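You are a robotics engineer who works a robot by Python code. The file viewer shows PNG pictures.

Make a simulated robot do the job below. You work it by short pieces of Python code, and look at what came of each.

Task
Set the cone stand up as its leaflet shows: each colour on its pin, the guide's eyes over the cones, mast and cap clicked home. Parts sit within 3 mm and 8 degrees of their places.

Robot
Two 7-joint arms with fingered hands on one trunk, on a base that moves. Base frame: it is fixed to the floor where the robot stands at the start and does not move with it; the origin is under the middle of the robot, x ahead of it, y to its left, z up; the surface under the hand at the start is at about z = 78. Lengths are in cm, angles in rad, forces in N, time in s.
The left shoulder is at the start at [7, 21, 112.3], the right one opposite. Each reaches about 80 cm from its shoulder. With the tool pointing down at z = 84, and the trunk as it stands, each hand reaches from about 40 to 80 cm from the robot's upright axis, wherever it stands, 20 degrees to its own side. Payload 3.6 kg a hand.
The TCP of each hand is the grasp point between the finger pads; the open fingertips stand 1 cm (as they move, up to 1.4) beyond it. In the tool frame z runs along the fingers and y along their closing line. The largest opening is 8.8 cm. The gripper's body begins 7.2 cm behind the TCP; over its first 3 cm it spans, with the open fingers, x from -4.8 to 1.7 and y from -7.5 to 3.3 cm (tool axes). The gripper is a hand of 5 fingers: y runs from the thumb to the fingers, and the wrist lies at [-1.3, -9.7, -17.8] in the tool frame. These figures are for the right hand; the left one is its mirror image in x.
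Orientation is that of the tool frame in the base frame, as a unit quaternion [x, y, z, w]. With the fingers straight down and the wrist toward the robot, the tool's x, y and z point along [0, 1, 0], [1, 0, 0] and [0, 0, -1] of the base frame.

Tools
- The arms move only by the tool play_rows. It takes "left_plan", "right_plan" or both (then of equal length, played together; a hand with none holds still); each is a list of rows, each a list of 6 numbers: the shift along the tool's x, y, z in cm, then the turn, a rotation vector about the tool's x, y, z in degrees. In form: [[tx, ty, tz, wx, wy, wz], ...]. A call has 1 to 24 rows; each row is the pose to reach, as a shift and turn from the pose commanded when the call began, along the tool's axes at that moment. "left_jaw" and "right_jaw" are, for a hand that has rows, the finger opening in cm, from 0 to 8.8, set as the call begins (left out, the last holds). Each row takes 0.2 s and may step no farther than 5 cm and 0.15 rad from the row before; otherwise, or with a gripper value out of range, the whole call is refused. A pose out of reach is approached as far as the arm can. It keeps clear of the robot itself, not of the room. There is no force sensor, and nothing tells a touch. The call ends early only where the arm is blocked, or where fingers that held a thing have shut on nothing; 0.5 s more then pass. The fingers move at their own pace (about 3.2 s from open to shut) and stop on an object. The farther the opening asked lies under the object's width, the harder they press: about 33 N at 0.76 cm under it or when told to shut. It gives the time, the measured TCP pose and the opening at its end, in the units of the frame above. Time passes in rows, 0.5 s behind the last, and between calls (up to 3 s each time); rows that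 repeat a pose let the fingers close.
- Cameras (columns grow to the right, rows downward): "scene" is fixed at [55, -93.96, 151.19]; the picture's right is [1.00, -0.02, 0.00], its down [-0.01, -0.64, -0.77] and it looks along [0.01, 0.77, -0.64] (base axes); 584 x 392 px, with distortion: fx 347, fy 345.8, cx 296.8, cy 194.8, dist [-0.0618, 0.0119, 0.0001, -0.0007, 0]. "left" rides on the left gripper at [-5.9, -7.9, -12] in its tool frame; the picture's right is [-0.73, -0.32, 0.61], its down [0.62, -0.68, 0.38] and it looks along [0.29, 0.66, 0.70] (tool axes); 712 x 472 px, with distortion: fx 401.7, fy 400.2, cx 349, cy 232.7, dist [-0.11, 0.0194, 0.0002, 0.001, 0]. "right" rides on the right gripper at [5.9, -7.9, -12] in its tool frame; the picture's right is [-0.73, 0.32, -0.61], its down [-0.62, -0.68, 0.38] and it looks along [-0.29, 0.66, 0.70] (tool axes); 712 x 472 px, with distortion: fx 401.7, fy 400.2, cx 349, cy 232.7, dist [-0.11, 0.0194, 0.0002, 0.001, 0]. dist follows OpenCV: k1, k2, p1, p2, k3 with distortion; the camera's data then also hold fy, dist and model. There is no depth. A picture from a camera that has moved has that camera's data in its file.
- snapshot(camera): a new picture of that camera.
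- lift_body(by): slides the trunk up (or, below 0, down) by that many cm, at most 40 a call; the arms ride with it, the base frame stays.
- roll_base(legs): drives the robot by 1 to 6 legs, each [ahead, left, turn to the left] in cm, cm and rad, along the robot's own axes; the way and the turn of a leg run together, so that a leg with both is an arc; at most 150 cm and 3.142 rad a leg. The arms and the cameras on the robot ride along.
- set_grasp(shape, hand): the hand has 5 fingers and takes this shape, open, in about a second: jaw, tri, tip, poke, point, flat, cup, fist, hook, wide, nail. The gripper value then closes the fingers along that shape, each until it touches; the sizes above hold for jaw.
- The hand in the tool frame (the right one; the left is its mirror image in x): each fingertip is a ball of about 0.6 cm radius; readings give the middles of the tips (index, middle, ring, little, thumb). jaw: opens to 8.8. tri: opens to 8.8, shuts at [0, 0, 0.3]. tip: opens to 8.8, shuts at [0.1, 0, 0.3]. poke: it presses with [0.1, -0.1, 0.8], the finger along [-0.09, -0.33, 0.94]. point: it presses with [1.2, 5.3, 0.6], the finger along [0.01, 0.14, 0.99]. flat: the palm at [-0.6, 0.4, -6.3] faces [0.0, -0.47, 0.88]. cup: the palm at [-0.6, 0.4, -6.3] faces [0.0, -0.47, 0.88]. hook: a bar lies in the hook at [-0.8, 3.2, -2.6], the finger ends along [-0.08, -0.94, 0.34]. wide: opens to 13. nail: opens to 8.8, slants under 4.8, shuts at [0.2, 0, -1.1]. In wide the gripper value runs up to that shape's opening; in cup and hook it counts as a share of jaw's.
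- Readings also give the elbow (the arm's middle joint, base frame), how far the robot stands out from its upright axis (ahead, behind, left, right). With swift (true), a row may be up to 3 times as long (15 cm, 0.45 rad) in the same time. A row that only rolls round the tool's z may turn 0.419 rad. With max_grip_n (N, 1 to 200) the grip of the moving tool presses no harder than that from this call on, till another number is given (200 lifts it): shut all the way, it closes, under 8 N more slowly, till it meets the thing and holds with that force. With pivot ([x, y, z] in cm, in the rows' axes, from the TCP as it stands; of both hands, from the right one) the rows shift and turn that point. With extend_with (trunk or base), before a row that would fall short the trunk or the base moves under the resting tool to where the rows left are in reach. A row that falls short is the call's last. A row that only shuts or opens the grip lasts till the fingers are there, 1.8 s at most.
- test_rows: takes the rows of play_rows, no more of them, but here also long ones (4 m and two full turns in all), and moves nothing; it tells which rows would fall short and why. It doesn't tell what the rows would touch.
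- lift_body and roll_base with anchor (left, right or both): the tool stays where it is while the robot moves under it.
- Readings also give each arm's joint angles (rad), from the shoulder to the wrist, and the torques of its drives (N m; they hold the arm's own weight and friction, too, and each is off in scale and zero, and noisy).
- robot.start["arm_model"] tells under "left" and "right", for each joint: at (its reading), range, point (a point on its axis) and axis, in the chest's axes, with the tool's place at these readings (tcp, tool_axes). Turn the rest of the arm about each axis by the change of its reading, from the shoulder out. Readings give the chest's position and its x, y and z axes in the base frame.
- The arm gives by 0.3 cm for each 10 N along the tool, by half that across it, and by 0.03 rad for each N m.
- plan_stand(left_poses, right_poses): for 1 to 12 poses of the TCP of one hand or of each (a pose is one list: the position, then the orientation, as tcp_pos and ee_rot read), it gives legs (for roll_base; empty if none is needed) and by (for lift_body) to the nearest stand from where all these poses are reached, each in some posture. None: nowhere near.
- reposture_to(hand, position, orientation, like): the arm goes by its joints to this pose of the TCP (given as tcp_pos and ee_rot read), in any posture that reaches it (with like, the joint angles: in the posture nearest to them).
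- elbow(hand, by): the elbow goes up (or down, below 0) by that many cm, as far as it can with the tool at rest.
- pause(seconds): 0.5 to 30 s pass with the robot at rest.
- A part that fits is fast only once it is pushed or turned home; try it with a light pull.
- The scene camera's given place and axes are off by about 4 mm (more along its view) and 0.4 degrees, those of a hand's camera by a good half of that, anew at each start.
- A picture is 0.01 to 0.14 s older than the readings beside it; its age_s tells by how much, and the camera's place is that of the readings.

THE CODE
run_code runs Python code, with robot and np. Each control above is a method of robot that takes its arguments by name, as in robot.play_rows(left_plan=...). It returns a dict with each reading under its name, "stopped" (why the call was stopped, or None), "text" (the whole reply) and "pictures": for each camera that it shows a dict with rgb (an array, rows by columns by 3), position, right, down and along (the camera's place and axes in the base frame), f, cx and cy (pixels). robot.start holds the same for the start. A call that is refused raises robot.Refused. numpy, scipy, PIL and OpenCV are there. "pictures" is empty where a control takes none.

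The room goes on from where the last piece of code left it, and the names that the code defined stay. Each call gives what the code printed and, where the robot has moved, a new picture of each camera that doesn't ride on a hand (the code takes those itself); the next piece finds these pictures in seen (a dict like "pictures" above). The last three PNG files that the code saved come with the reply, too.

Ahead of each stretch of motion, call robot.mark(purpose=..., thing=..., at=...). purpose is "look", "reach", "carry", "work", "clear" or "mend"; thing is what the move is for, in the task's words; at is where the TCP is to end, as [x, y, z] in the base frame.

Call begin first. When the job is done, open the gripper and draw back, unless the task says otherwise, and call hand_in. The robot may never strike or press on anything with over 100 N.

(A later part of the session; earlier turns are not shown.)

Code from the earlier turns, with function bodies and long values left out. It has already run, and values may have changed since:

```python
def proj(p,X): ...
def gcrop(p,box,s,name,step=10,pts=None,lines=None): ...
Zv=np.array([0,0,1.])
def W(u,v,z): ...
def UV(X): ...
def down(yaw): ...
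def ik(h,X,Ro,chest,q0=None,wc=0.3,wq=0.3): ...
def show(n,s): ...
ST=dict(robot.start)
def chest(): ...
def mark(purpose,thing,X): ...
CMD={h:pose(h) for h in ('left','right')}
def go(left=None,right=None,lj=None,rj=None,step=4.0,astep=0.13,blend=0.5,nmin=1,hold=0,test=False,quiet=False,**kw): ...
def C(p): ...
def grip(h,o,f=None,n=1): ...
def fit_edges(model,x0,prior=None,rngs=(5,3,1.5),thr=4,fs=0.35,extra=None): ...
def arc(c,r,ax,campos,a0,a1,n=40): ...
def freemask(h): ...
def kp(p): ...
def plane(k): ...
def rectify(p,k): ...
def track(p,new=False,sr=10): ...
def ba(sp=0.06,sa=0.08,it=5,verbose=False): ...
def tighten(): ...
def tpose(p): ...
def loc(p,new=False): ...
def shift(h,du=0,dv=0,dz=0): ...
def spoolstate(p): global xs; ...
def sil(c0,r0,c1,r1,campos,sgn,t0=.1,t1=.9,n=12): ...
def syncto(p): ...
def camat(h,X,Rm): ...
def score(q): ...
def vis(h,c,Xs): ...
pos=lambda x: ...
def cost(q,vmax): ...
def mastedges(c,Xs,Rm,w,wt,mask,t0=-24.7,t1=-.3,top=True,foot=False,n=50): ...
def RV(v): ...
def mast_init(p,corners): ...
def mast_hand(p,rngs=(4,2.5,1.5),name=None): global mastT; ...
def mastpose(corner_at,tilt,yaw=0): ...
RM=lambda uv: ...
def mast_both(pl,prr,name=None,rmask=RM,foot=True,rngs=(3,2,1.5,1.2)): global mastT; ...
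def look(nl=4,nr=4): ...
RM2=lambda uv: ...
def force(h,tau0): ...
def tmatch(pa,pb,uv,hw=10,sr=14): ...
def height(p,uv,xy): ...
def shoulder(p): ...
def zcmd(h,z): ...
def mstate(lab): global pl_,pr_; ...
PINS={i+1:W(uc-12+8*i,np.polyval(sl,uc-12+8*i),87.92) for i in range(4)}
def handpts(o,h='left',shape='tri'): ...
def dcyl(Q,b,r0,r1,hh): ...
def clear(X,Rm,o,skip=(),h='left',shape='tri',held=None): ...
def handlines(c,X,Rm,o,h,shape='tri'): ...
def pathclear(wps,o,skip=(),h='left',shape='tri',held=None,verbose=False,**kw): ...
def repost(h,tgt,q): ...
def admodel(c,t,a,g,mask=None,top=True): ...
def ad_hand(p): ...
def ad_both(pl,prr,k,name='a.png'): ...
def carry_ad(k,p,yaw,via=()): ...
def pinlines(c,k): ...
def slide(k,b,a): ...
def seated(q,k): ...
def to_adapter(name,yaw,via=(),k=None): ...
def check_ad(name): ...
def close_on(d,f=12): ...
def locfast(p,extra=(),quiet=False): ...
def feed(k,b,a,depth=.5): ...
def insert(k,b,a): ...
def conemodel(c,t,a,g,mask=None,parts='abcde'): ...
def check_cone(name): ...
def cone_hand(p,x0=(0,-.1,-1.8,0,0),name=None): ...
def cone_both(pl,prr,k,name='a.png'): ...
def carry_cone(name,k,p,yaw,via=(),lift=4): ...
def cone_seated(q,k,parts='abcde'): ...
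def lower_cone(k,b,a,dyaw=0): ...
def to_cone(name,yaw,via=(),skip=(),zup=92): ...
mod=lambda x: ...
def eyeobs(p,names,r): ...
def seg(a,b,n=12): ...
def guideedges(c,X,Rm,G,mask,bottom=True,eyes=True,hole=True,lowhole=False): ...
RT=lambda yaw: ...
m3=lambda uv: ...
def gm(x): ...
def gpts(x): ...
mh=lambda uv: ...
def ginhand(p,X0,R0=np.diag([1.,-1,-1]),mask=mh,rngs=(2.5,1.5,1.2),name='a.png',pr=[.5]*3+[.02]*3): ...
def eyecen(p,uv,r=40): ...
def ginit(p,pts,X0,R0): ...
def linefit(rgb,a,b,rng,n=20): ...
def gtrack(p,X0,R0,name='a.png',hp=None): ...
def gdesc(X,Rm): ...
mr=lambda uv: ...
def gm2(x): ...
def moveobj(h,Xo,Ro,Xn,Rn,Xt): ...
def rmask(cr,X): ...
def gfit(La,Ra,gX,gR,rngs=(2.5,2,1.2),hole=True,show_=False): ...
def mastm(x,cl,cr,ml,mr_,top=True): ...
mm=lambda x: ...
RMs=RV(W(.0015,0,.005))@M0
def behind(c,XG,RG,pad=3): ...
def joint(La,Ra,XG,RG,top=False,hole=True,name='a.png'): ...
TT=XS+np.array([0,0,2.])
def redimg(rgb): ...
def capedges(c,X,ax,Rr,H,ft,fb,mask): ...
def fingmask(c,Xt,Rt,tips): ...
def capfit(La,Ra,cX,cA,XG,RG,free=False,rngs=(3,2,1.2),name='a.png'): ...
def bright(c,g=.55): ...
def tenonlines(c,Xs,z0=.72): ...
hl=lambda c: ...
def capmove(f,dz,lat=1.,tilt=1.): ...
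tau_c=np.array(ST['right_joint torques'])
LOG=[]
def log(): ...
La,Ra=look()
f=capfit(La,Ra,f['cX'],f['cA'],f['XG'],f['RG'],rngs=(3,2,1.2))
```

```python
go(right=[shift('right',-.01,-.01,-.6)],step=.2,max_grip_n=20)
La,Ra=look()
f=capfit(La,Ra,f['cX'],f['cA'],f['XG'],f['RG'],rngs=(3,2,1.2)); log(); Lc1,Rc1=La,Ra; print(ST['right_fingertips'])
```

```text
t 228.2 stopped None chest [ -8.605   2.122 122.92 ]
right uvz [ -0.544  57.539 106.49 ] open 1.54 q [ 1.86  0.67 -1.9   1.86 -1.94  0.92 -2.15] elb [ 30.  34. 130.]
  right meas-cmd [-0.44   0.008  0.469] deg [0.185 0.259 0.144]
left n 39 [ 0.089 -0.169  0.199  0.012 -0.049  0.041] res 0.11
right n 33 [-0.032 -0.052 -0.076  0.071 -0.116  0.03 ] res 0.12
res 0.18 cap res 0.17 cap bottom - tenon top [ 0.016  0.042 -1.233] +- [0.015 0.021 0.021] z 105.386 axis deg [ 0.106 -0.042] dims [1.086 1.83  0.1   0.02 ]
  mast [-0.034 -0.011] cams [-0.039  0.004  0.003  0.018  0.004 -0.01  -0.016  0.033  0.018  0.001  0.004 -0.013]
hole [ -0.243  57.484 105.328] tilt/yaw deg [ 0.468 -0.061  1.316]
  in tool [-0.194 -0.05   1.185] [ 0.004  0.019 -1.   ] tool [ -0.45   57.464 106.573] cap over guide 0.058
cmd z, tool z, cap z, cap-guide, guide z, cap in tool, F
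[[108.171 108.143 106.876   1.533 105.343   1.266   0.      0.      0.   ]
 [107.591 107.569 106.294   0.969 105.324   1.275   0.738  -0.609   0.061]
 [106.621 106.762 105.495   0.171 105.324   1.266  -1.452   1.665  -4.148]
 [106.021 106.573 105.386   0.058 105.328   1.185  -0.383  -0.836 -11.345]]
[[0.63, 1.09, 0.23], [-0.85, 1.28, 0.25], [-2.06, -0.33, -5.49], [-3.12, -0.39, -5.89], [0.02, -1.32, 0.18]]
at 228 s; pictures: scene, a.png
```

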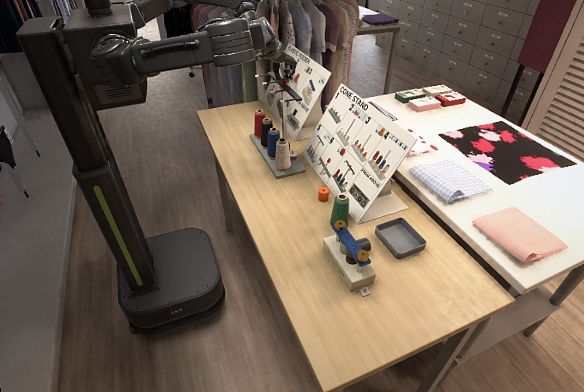

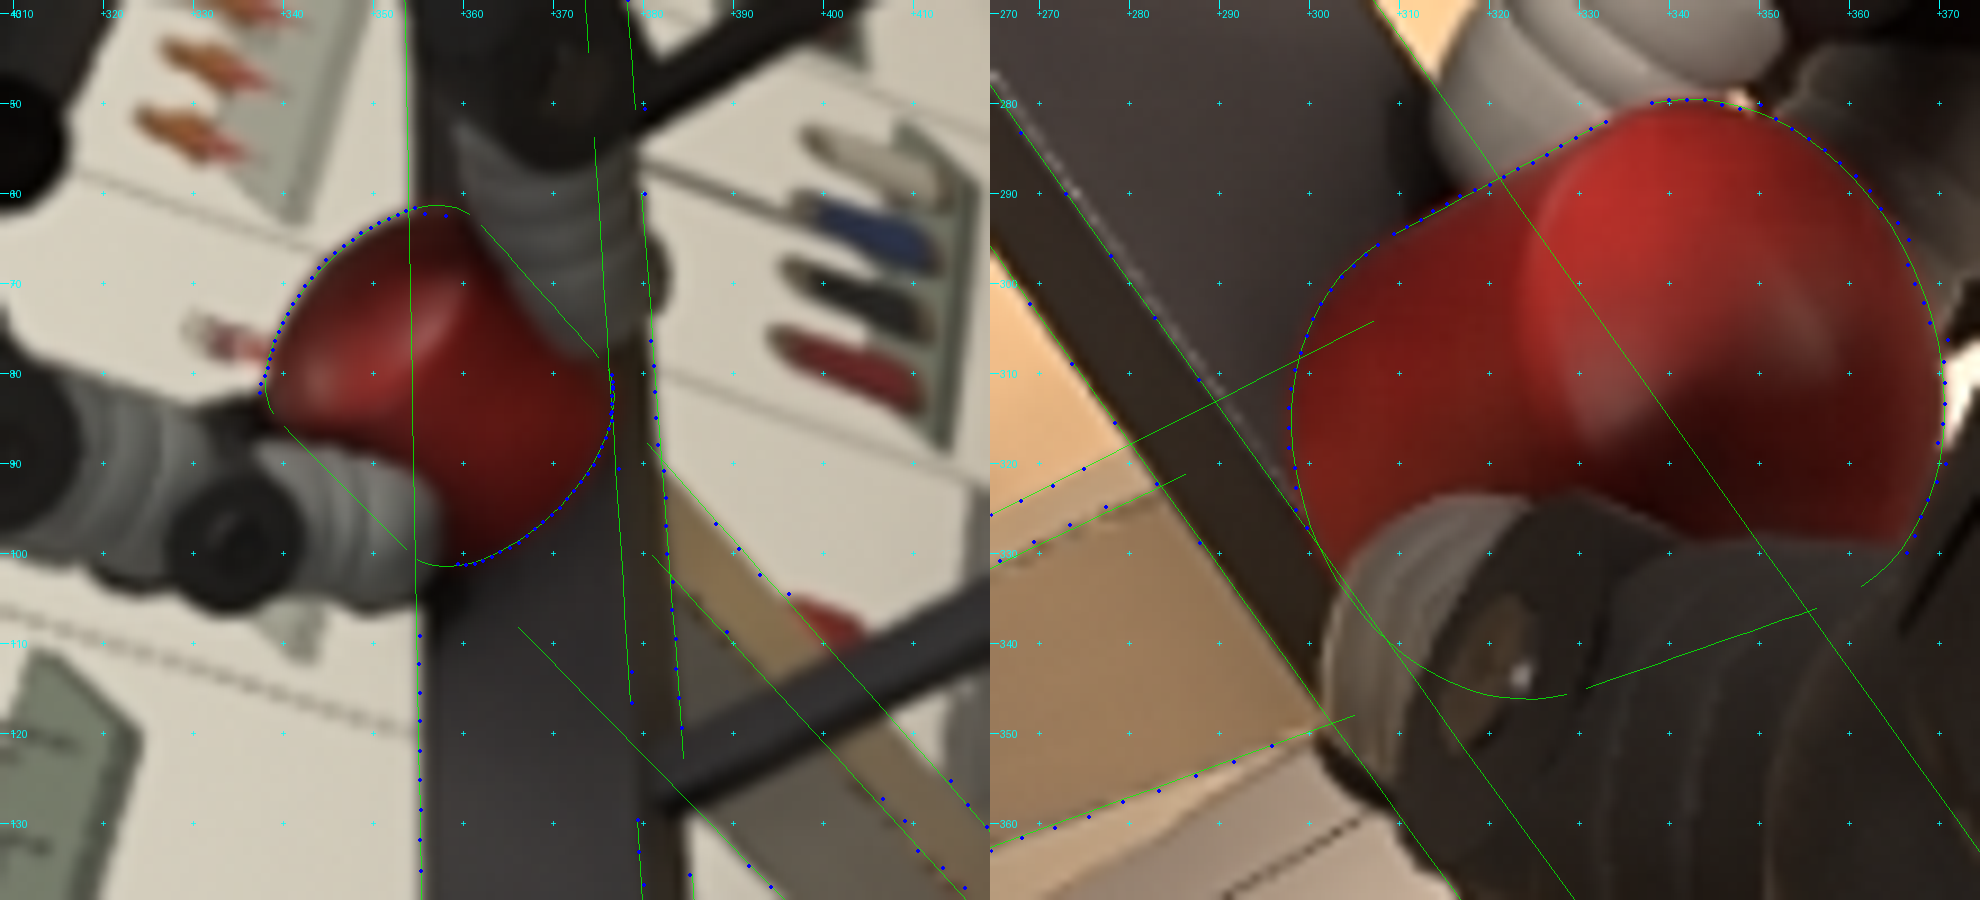

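```python
go(right=[shift('right',.02,0,-.25)],step=.2)
La,Ra=look()
f=capfit(La,Ra,f['cX'],f['cA'],f['XG'],f['RG'],rngs=(3,2,1.2)); log(); Lc2,Rc2=La,Ra; print(ST['right_fingertips'])
```

```text
t 228.8 stopped None chest [ -8.456   1.955 122.88 ]
right uvz [ -0.405  57.537 106.44 ] open 1.57 q [ 1.86  0.67 -1.9   1.86 -1.95  0.92 -2.15] elb [ 29.  34. 129.]
  right meas-cmd [-0.321  0.006  0.669] deg [0.266 0.178 0.037]
left n 37 [ 0.033 -0.03   0.105 -0.048 -0.073  0.015] res 0.14
right n 43 [ 0.038 -0.027  0.021 -0.067 -0.019 -0.015] res 0.13
res 0.18 cap res 0.18 cap bottom - tenon top [ 0.016  0.053 -1.257] +- [0.014 0.021 0.021] z 105.362 axis deg [-0.091 -0.855] dims [1.085 1.83  0.1   0.02 ]
  mast [-0.039 -0.008] cams [-0.033  0.002  0.009  0.013  0.021 -0.004 -0.011  0.015  0.032  0.011  0.015 -0.003]
hole [ -0.248  57.475 105.318] tilt/yaw deg [ 0.526 -0.074  1.304]
  in tool [-0.21  -0.016  1.141] [ 0.012  0.01  -1.   ] tool [ -0.457  57.437 106.504] cap over guide 0.043
cmd z, tool z, cap z, cap-guide, guide z, cap in tool, F
[[108.171 108.143 106.876   1.533 105.343   1.266   0.      0.      0.   ]
 [107.591 107.569 106.294   0.969 105.324   1.275   0.738  -0.609   0.061]
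 [106.621 106.762 105.495   0.171 105.324   1.266  -1.452   1.665  -4.148]
 [106.021 106.573 105.386   0.058 105.328   1.185  -0.383  -0.836 -11.345]
 [105.771 106.504 105.362   0.043 105.318   1.141   1.413  -2.213 -16.106]]
[[0.63, 1.09, 0.23], [-0.85, 1.28, 0.25], [-2.06, -0.33, -5.49], [-3.12, -0.39, -5.89], [0.02, -1.32, 0.18]]
at 229 s; pictures: scene, a.png
```

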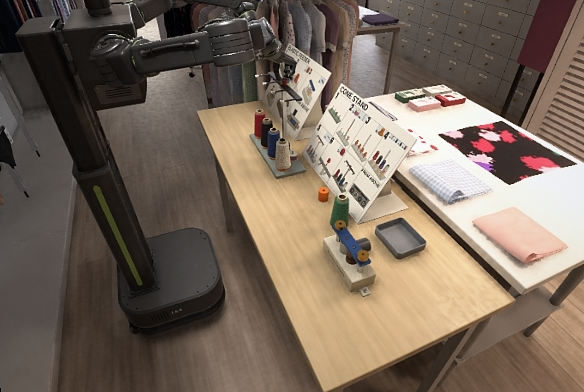

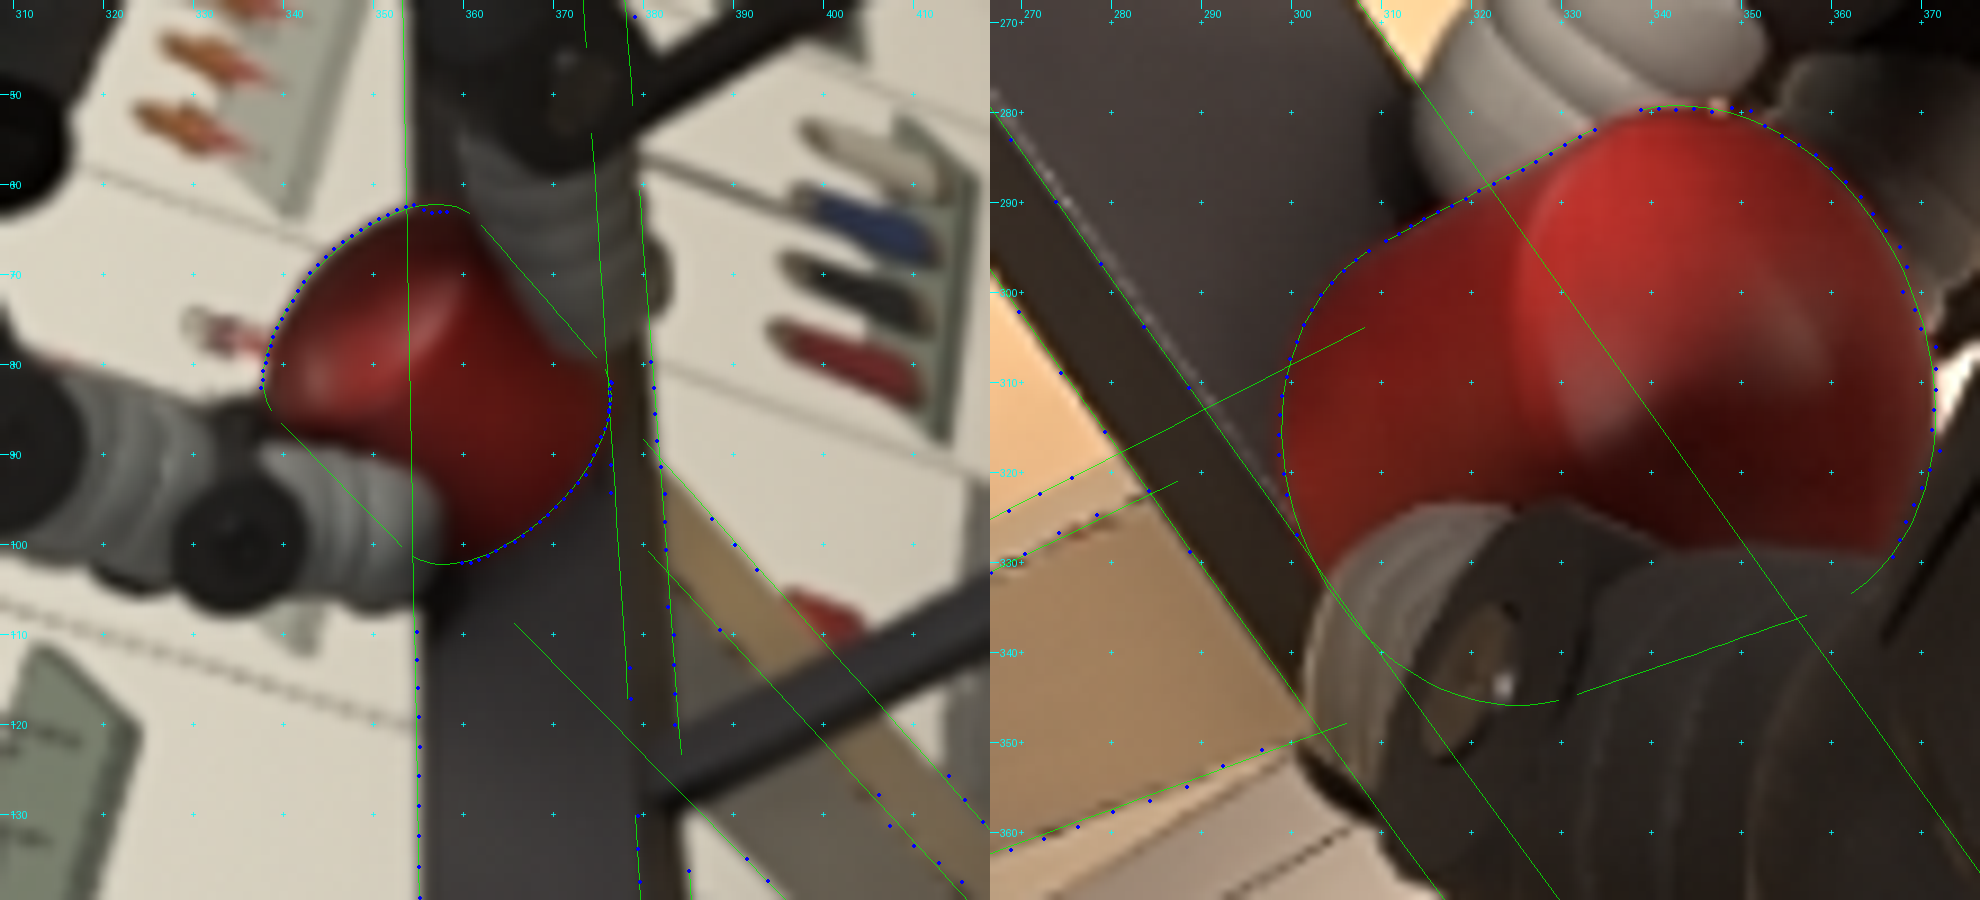

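```python
go(right=[zcmd('right',106.71)],step=.3)
La,Ra=look()
f=capfit(La,Ra,f['cX']+np.array([.03,0,.05]),f['cA'],f['XG'],f['RG'],rngs=(3,2,1.2)); log(); Lc3,Rc3=La,Ra; print(ST['right_fingertips'])
```

```text
t 230.5 stopped None chest [ -8.399   2.126 122.99 ]
right uvz [ -0.258  57.554 106.66 ] open 1.45 q [ 1.86  0.68 -1.89  1.86 -1.94  0.93 -2.16] elb [ 29.  34. 130.]
  right meas-cmd [-0.174  0.023 -0.05 ] deg [-0.057  0.015  0.143]
left n 40 [ 0.002 -0.108  0.182  0.02   0.091  0.016] res 0.13
right n 43 [ 0.007  0.104  0.12  -0.037 -0.05  -0.115] res 0.14
res 0.16 cap res 0.14 cap bottom - tenon top [ 0.024  0.032 -1.24 ] +- [0.013 0.02  0.022] z 105.379 axis deg [ 0.216 -0.251] dims [1.086 1.83  0.1   0.02 ]
  mast [-0.014 -0.009] cams [-0.026  0.002  0.023  0.015  0.023 -0.009 -0.012  0.008  0.02   0.023  0.012 -0.001]
hole [ -0.213  57.477 105.324] tilt/yaw deg [0.535 0.037 1.321]
  in tool [-0.167  0.012  1.266] [ 0.003  0.013 -1.   ] tool [ -0.374  57.41  106.645] cap over guide 0.055
cmd z, tool z, cap z, cap-guide, guide z, cap in tool, F
[[108.171 108.143 106.876   1.533 105.343   1.266   0.      0.      0.   ]
 [107.591 107.569 106.294   0.969 105.324   1.275   0.738  -0.609   0.061]
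 [106.621 106.762 105.495   0.171 105.324   1.266  -1.452   1.665  -4.148]
 [106.021 106.573 105.386   0.058 105.328   1.185  -0.383  -0.836 -11.345]
 [105.771 106.504 105.362   0.043 105.318   1.141   1.413  -2.213 -16.106]
 [106.71  106.645 105.379   0.055 105.324   1.266   2.697  -1.736   1.103]]
[[0.68, 1.24, 0.38], [-0.91, 1.34, 0.31], [-2.06, -0.33, -5.49], [-3.12, -0.39, -5.89], [0.02, -1.32, 0.18]]
at 231 s; pictures: scene, a.png
```

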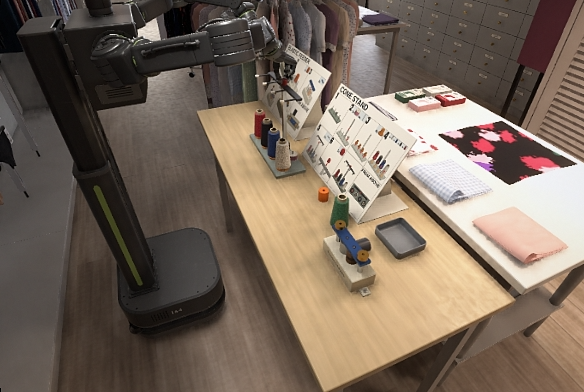

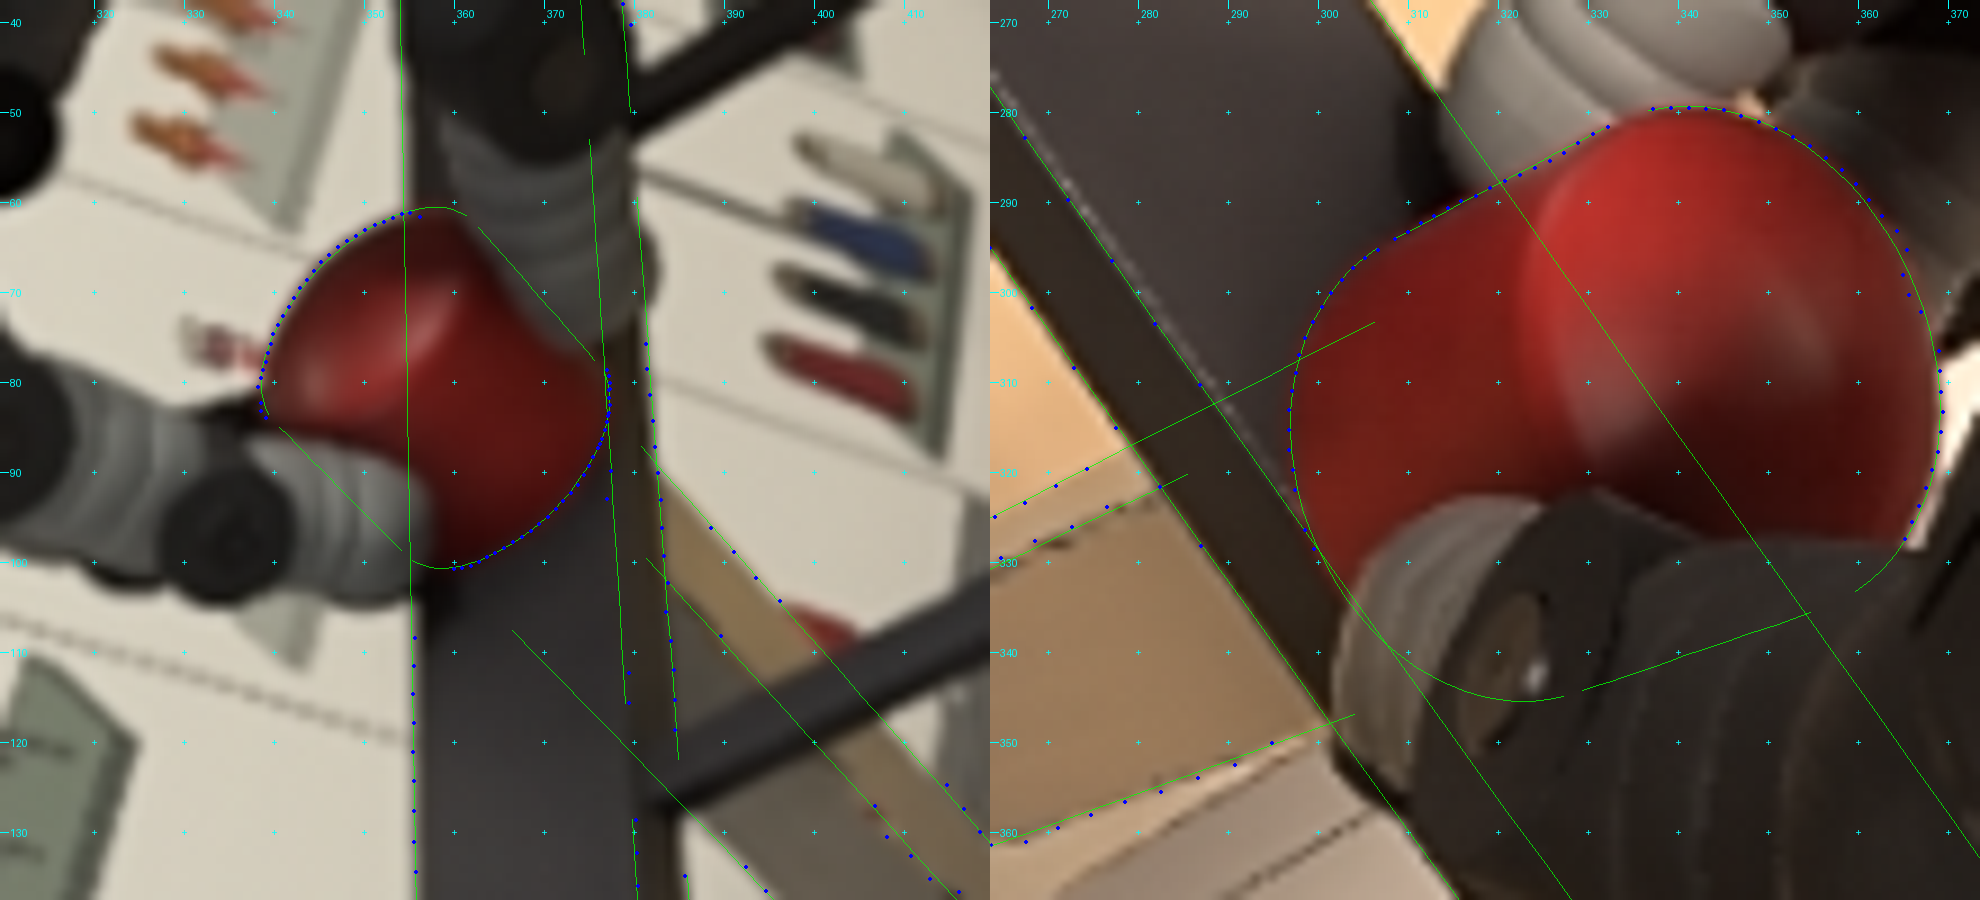

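```python
go(right=[shift('right',-.03,0,.13)],step=.2)
La,Ra=look()
f=capfit(La,Ra,f['cX'],f['cA'],f['XG'],f['RG'],rngs=(3,2,1.2),name=None); log(); print(ST['right_fingertips'])
for X,y in [(W(20,44,114),30),(W(18,45,114),35)]:
    s=ik('right',X,down(y),chest(),np.array(ST['right_joint angles'])); show('R%d'%y,s); c=camat('right',X,down(y)); print(proj(c,[TT,PINS[1],PINS[4]]))
for X,y in [(W(-22,45,114),-50)]:
    s=ik('left',X,down(y),chest(),np.array(ST['left_joint angles'])); show('L%d'%y,s); c=camat('left',X,down(y)); print(proj(c,[TT,PINS[1],PINS[4]]))
```

```text
t 231.0 stopped None chest [ -8.41    2.152 122.99 ]
right uvz [ -0.258  57.554 106.68 ] open 1.43 q [ 1.86  0.68 -1.89  1.86 -1.94  0.93 -2.16] elb [ 29.  34. 130.]
  right meas-cmd [-0.144  0.023 -0.16 ] deg [-0.057  0.015  0.143]
left n 41 [-0.002 -0.09   0.178  0.025  0.088  0.008] res 0.13
right n 43 [ 0.009  0.125  0.116 -0.009 -0.04  -0.115] res 0.14
res 0.16 cap res 0.17 cap bottom - tenon top [ 0.016  0.035 -1.241] +- [0.013 0.02  0.021] z 105.378 axis deg [ 0.33  -0.412] dims [1.086 1.83  0.1   0.02 ]
  mast [-0.003 -0.009] cams [-0.027  0.004  0.023  0.02   0.015 -0.004 -0.014  0.007  0.021  0.014  0.01  -0.014]
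hole [ -0.207  57.473 105.322] tilt/yaw deg [0.518 0.04  1.325]
  in tool [-0.158  0.033  1.281] [ 0.002  0.009 -1.   ] tool [ -0.355  57.396 106.659] cap over guide 0.056
cmd z, tool z, cap z, cap-guide, guide z, cap in tool, F
[[108.171 108.143 106.876   1.533 105.343   1.266   0.      0.      0.   ]
 [107.591 107.569 106.294   0.969 105.324   1.275   0.738  -0.609   0.061]
 [106.621 106.762 105.495   0.171 105.324   1.266  -1.452   1.665  -4.148]
 [106.021 106.573 105.386   0.058 105.328   1.185  -0.383  -0.836 -11.345]
 [105.771 106.504 105.362   0.043 105.318   1.141   1.413  -2.213 -16.106]
 [106.71  106.645 105.379   0.055 105.324   1.266   2.697  -1.736   1.103]
 [106.84  106.659 105.378   0.056 105.322   1.281   1.849  -0.422   3.051]]
[[0.68, 1.24, 0.38], [-0.8, 1.36, 0.33], [-2.06, -0.33, -5.49], [-3.12, -0.39, -5.89], [0.02, -1.32, 0.18]]
R30 q [ 1.8   1.5  -1.48  2.23 -1.51  1.18 -2.9 ] err 0.00 0.0 marg 0.10 elb [ 43.  14. 124.] wr [ 26.  36. 132.]
[[277.112  37.191]
 [108.422  71.327]
 [198.435 266.471]]
R35 q [ 1.85  1.43 -1.55  2.2  -1.48  1.15 -2.95] err 0.00 0.0 marg 0.05 elb [ 43.  16. 125.] wr [ 25.  38. 132.]
[[299.333  68.69 ]
 [131.632  90.508]
 [205.624 291.686]]
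L-50 q [ 1.94  1.09 -1.67  2.21  1.66 -1.02  0.29] err 0.00 0.0 marg 0.30 elb [-55.  25. 129.] wr [-30.  40. 132.]
[[351.389  79.583]
 [476.638 272.463]
 [495.792  88.995]]
at 231 s; pictures: scene
```

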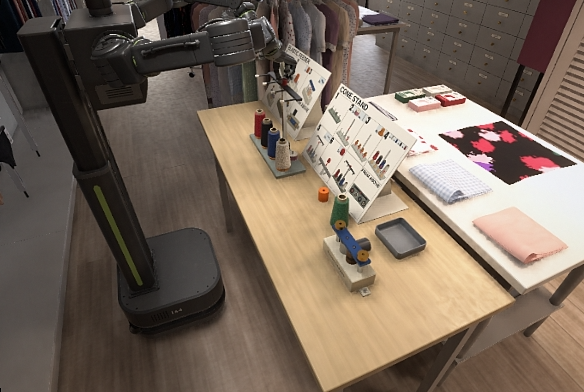

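```python
RE=(W(17,45,114),down(24)); LE=(W(-22,46,114),down(-52))
mark('clear','cap',RE[0])
grip('right',4.5)
go(right=[shift('right',.3,0,5),RE],left=[LE],lj=6,rj=6,step=3.5)
La,Ra=look(6,6)
gcrop(La,(0,0,712,472),2.2,'a.png',0); gcrop(Ra,(0,0,712,472),2.2,'b.png',0)
```

```text
right t 233.1 open 4.47 [[0.67, 2.81, 0.28], [-0.75, 2.85, 0.29], [-2.14, -0.5, -4.66], [-2.92, -0.74, -5.23], [-0.02, -2.98, 0.2]] None
t 236.3 stopped None chest [ -8.369   1.985 122.88 ]
left uvz [-22.136  45.984 113.95 ] open 5.94 q [ 2.05  1.06 -1.81  2.16  1.74 -0.96  0.21] elb [-55.  25. 130.]
right uvz [ 16.95   45.109 113.92 ] open 5.85 q [ 2.12  1.4  -1.82  2.27 -1.61  1.16 -2.64] elb [ 42.  16. 127.]
  left meas-cmd [-0.136 -0.016 -0.05 ] deg [ 0.146 -0.211  0.046]
  right meas-cmd [-0.05   0.109 -0.08 ] deg [-0.076 -0.245  0.144]
left n 44 [ 0.126 -0.037  0.01   0.004  0.029 -0.016] res 0.08
right n 49 [-0.035  0.046  0.08   0.023 -0.056 -0.081] res 0.07
at 236 s; pictures: scene, a.png, b.png
```

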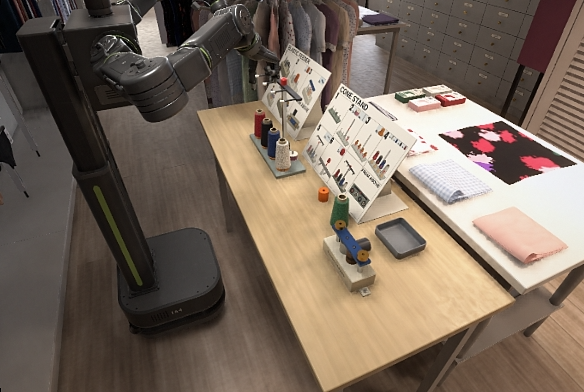

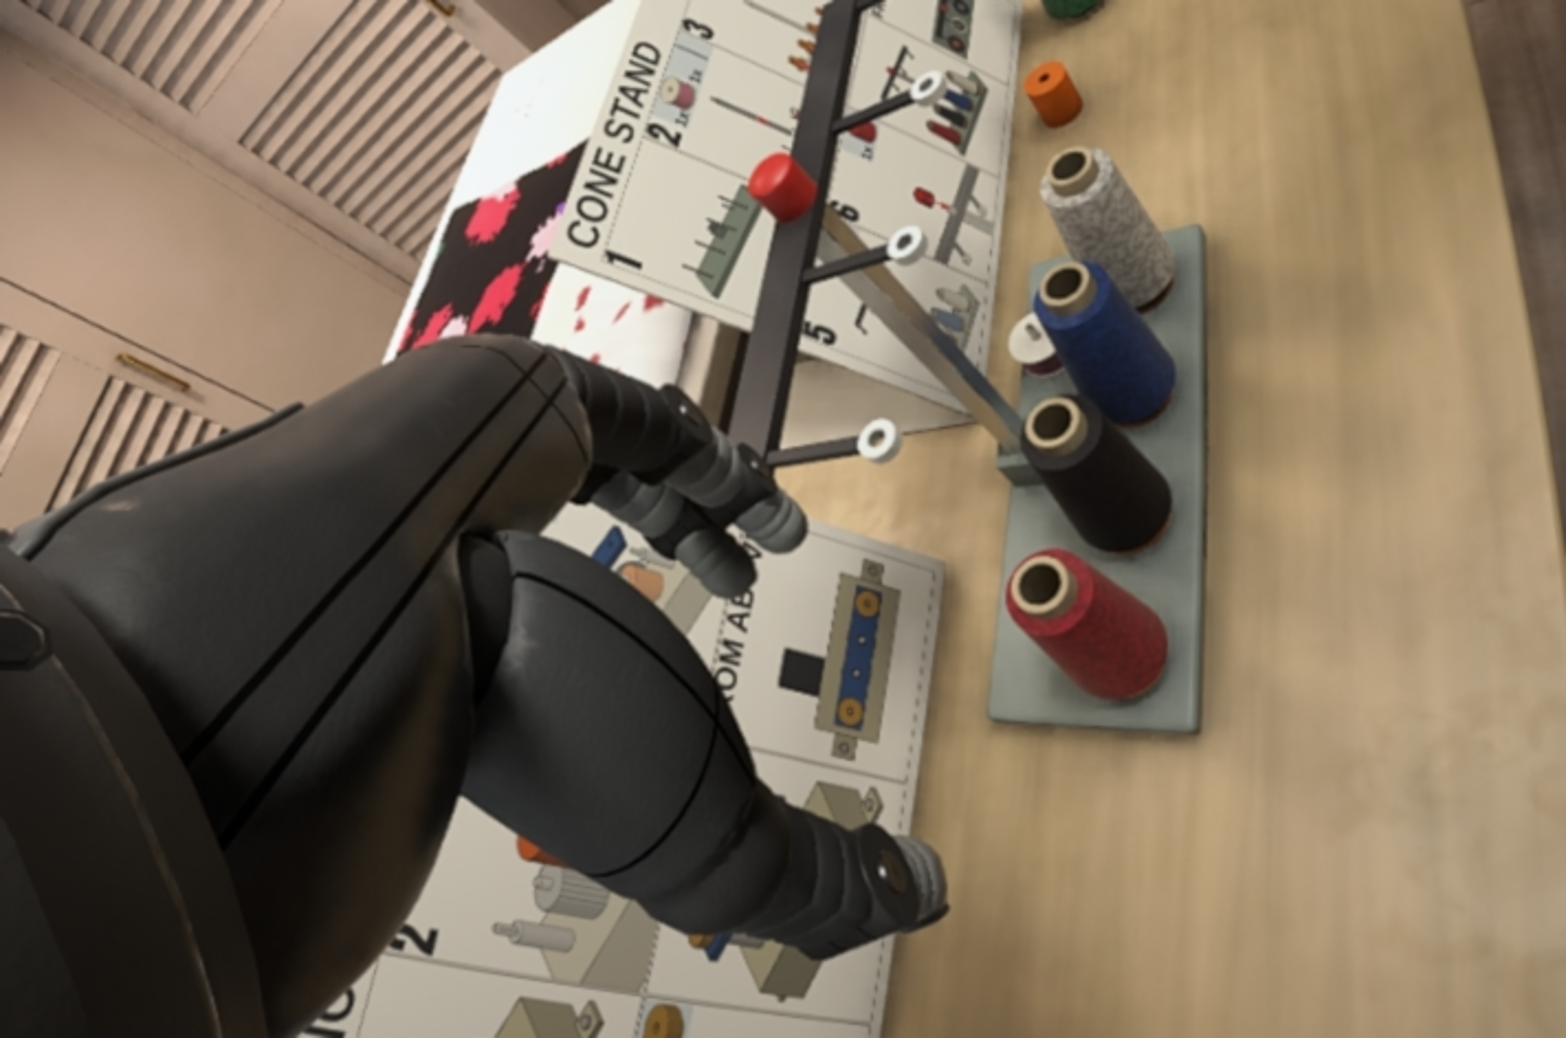

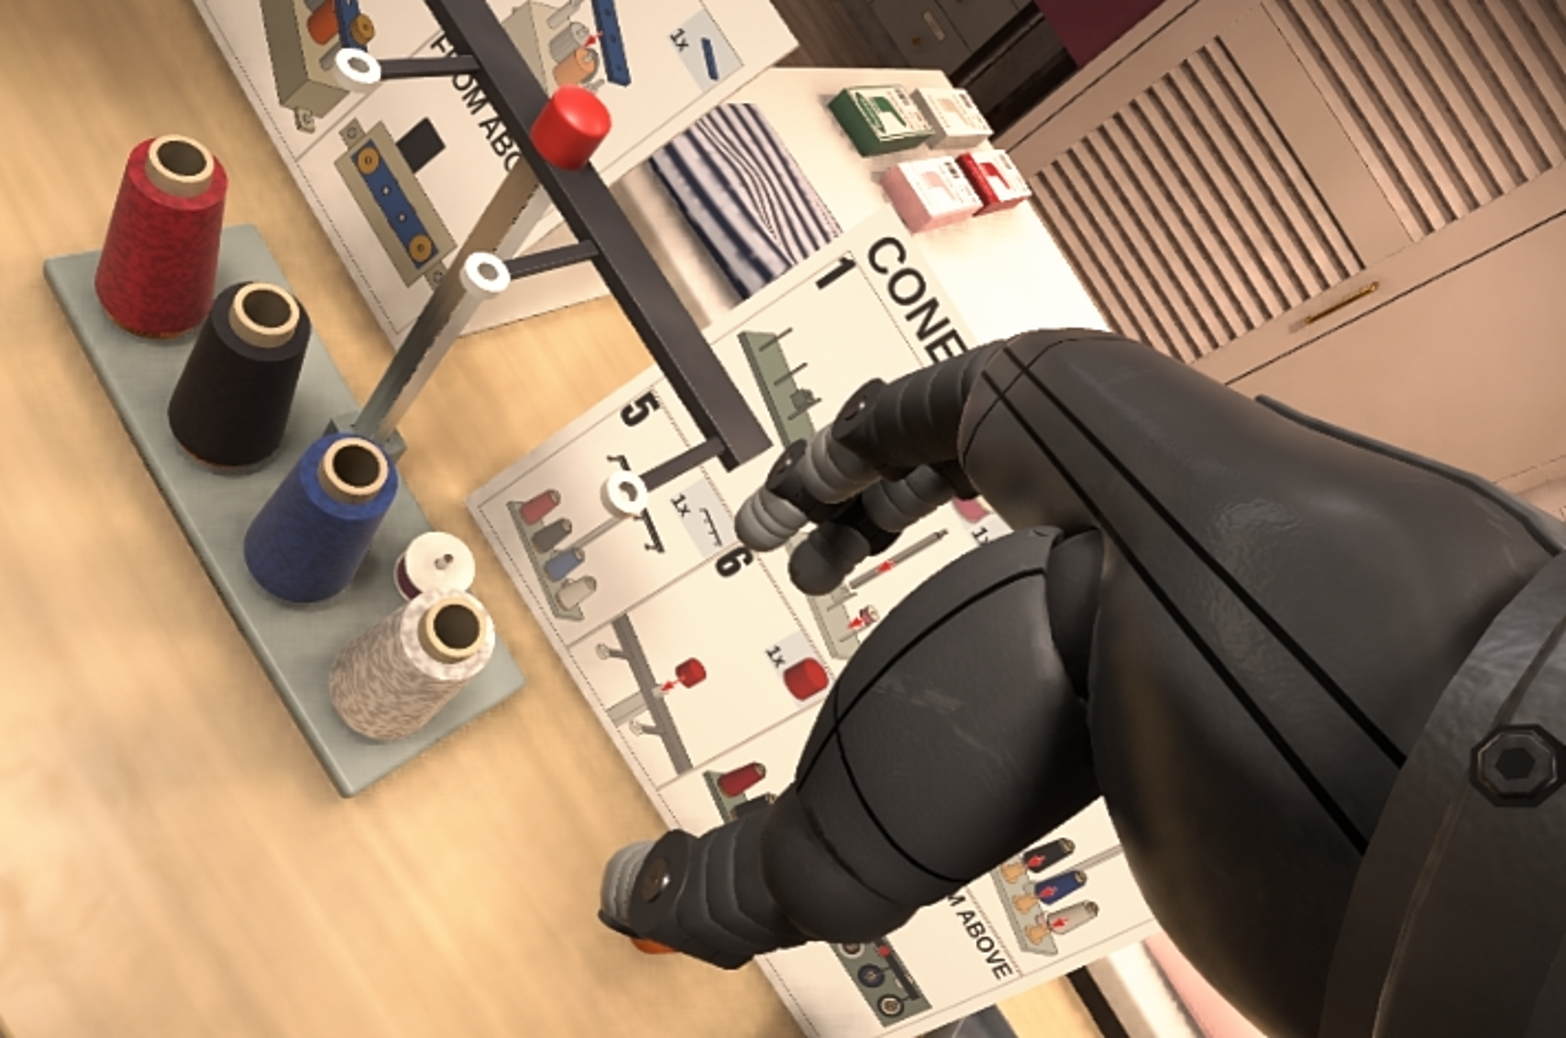

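```python
Xt,Rt=tpose(Ra)
_fm=fingmask; fingmask=lambda *a:(lambda uv:np.ones(len(uv),bool))
g=capfit(La,Ra,Rt.T@(f['X']-Xt),Rt.T@Zv,f['XG'],f['RG'],rngs=(2.5,2,1.2)); fingmask=_fm
for k,a in zip((1,2,3,4),(12,4,-4,-12)):
    print('eye',k,'over pin',UV(g['XG']+g['RG']@np.array([a,5.6,0])-PINS[k])[:2])
cl,cr=C(La),C(Ra)
for k in (1,2,3,4):
    c0=np.r_[PINS[k][:2],91.05]
    mm=lambda x:[(c,arc(c0+W(*x[:3]),x[3],Zv,c['position'],-180,180,40),None) for c in (cl,cr)]
    x,E,res,sd=fit_edges(mm,[0,0,0,1.05],prior=[.3,.3,.3,.1],rngs=(2,1.5,1.2)); print('cone',k,x,'%.2f'%res)
```

```text
res 0.17 cap res 0.17 cap bottom - tenon top [ 0.003 -0.038 -1.216] +- [0.013 0.016 0.016] z 105.403 axis deg [-0.252  0.468] dims [1.086 1.83  0.1   0.02 ]
  mast [0.007 0.028] cams [-0.002  0.012 -0.012 -0.015  0.001  0.028  0.005  0.018 -0.003  0.005  0.002  0.009]
hole [ -0.237  57.467 105.351] tilt/yaw deg [ 0.388 -0.074  1.229]
  in tool [10.457 18.447  8.529] [-0.004  0.008 -1.   ] tool [ 16.821  44.916 113.993] cap over guide 0.052
eye 1 over pin [ 0.115 -0.266]
eye 2 over pin [ 0.114 -0.126]
eye 3 over pin [0.112 0.014]
eye 4 over pin [0.11  0.154]
cone 1 [-0.003 -0.043  0.003  0.968] 0.12
cone 2 [0.094 0.007 0.022 0.963] 0.08
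cone 3 [ 0.078 -0.076  0.037  0.963] 0.15
cone 4 [0.052 0.048 0.046 0.965] 0.18
at 236 s; pictures: a.png
```

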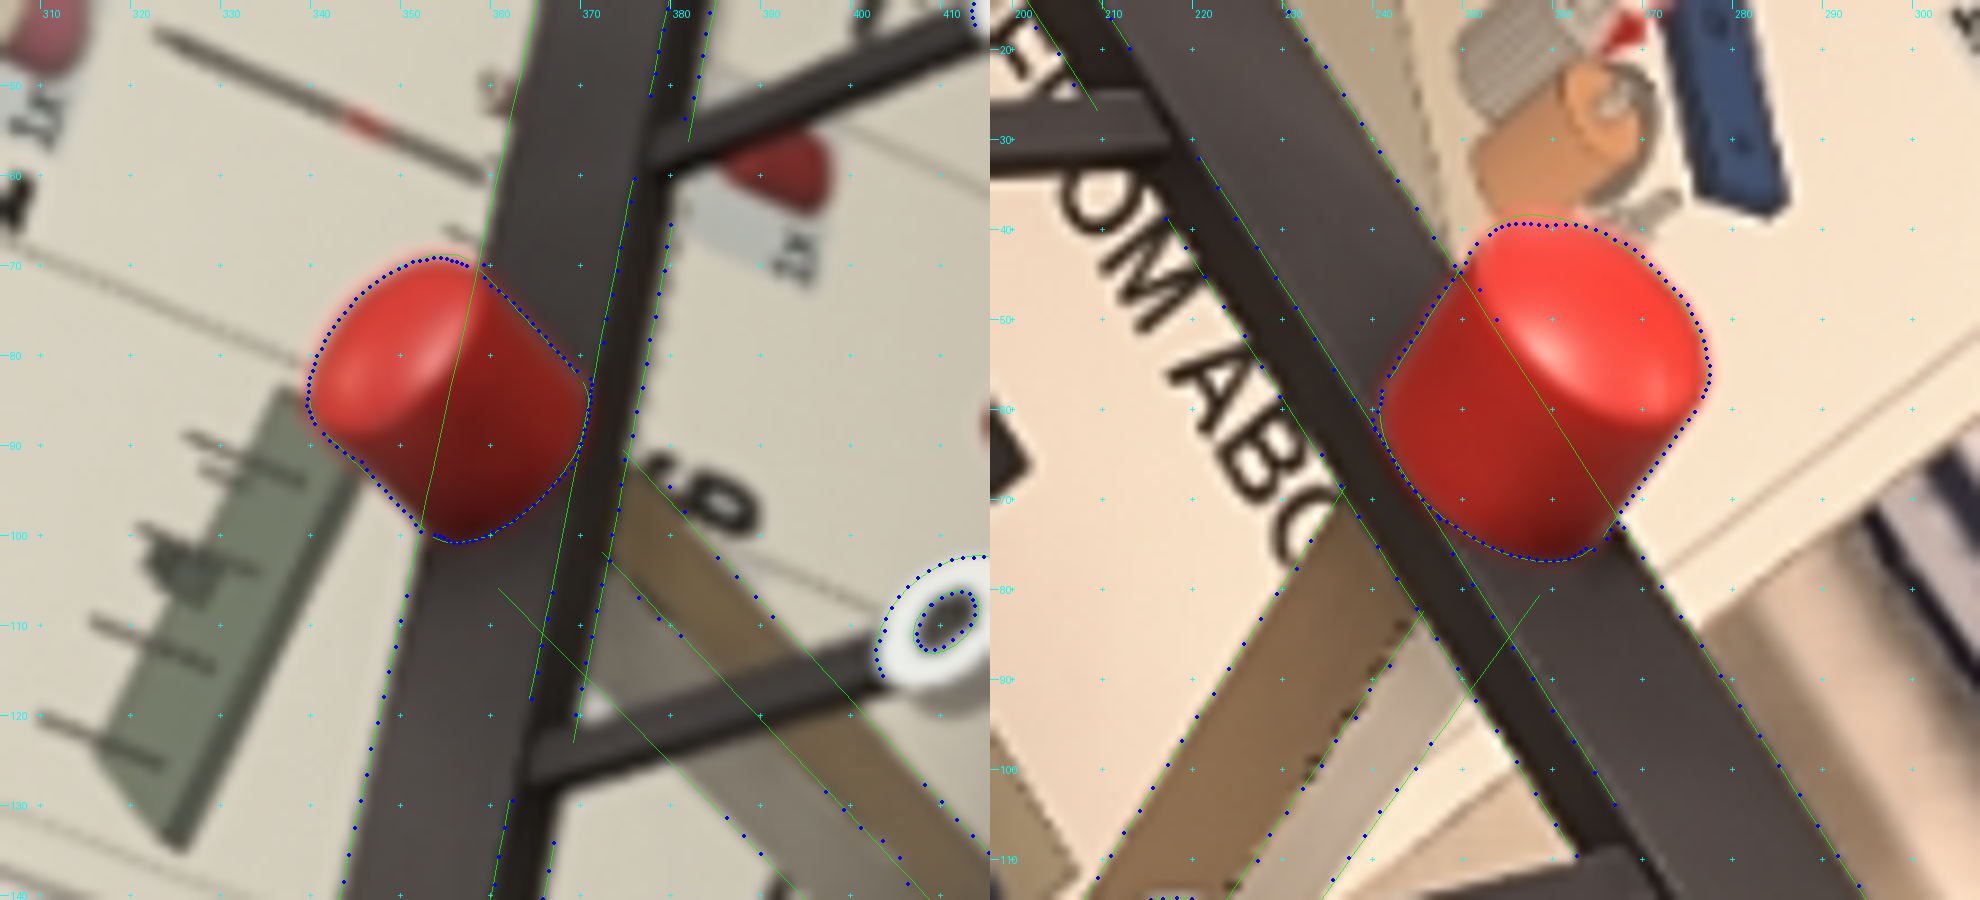

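Request:
hand_in()

```text
Handed in.
```

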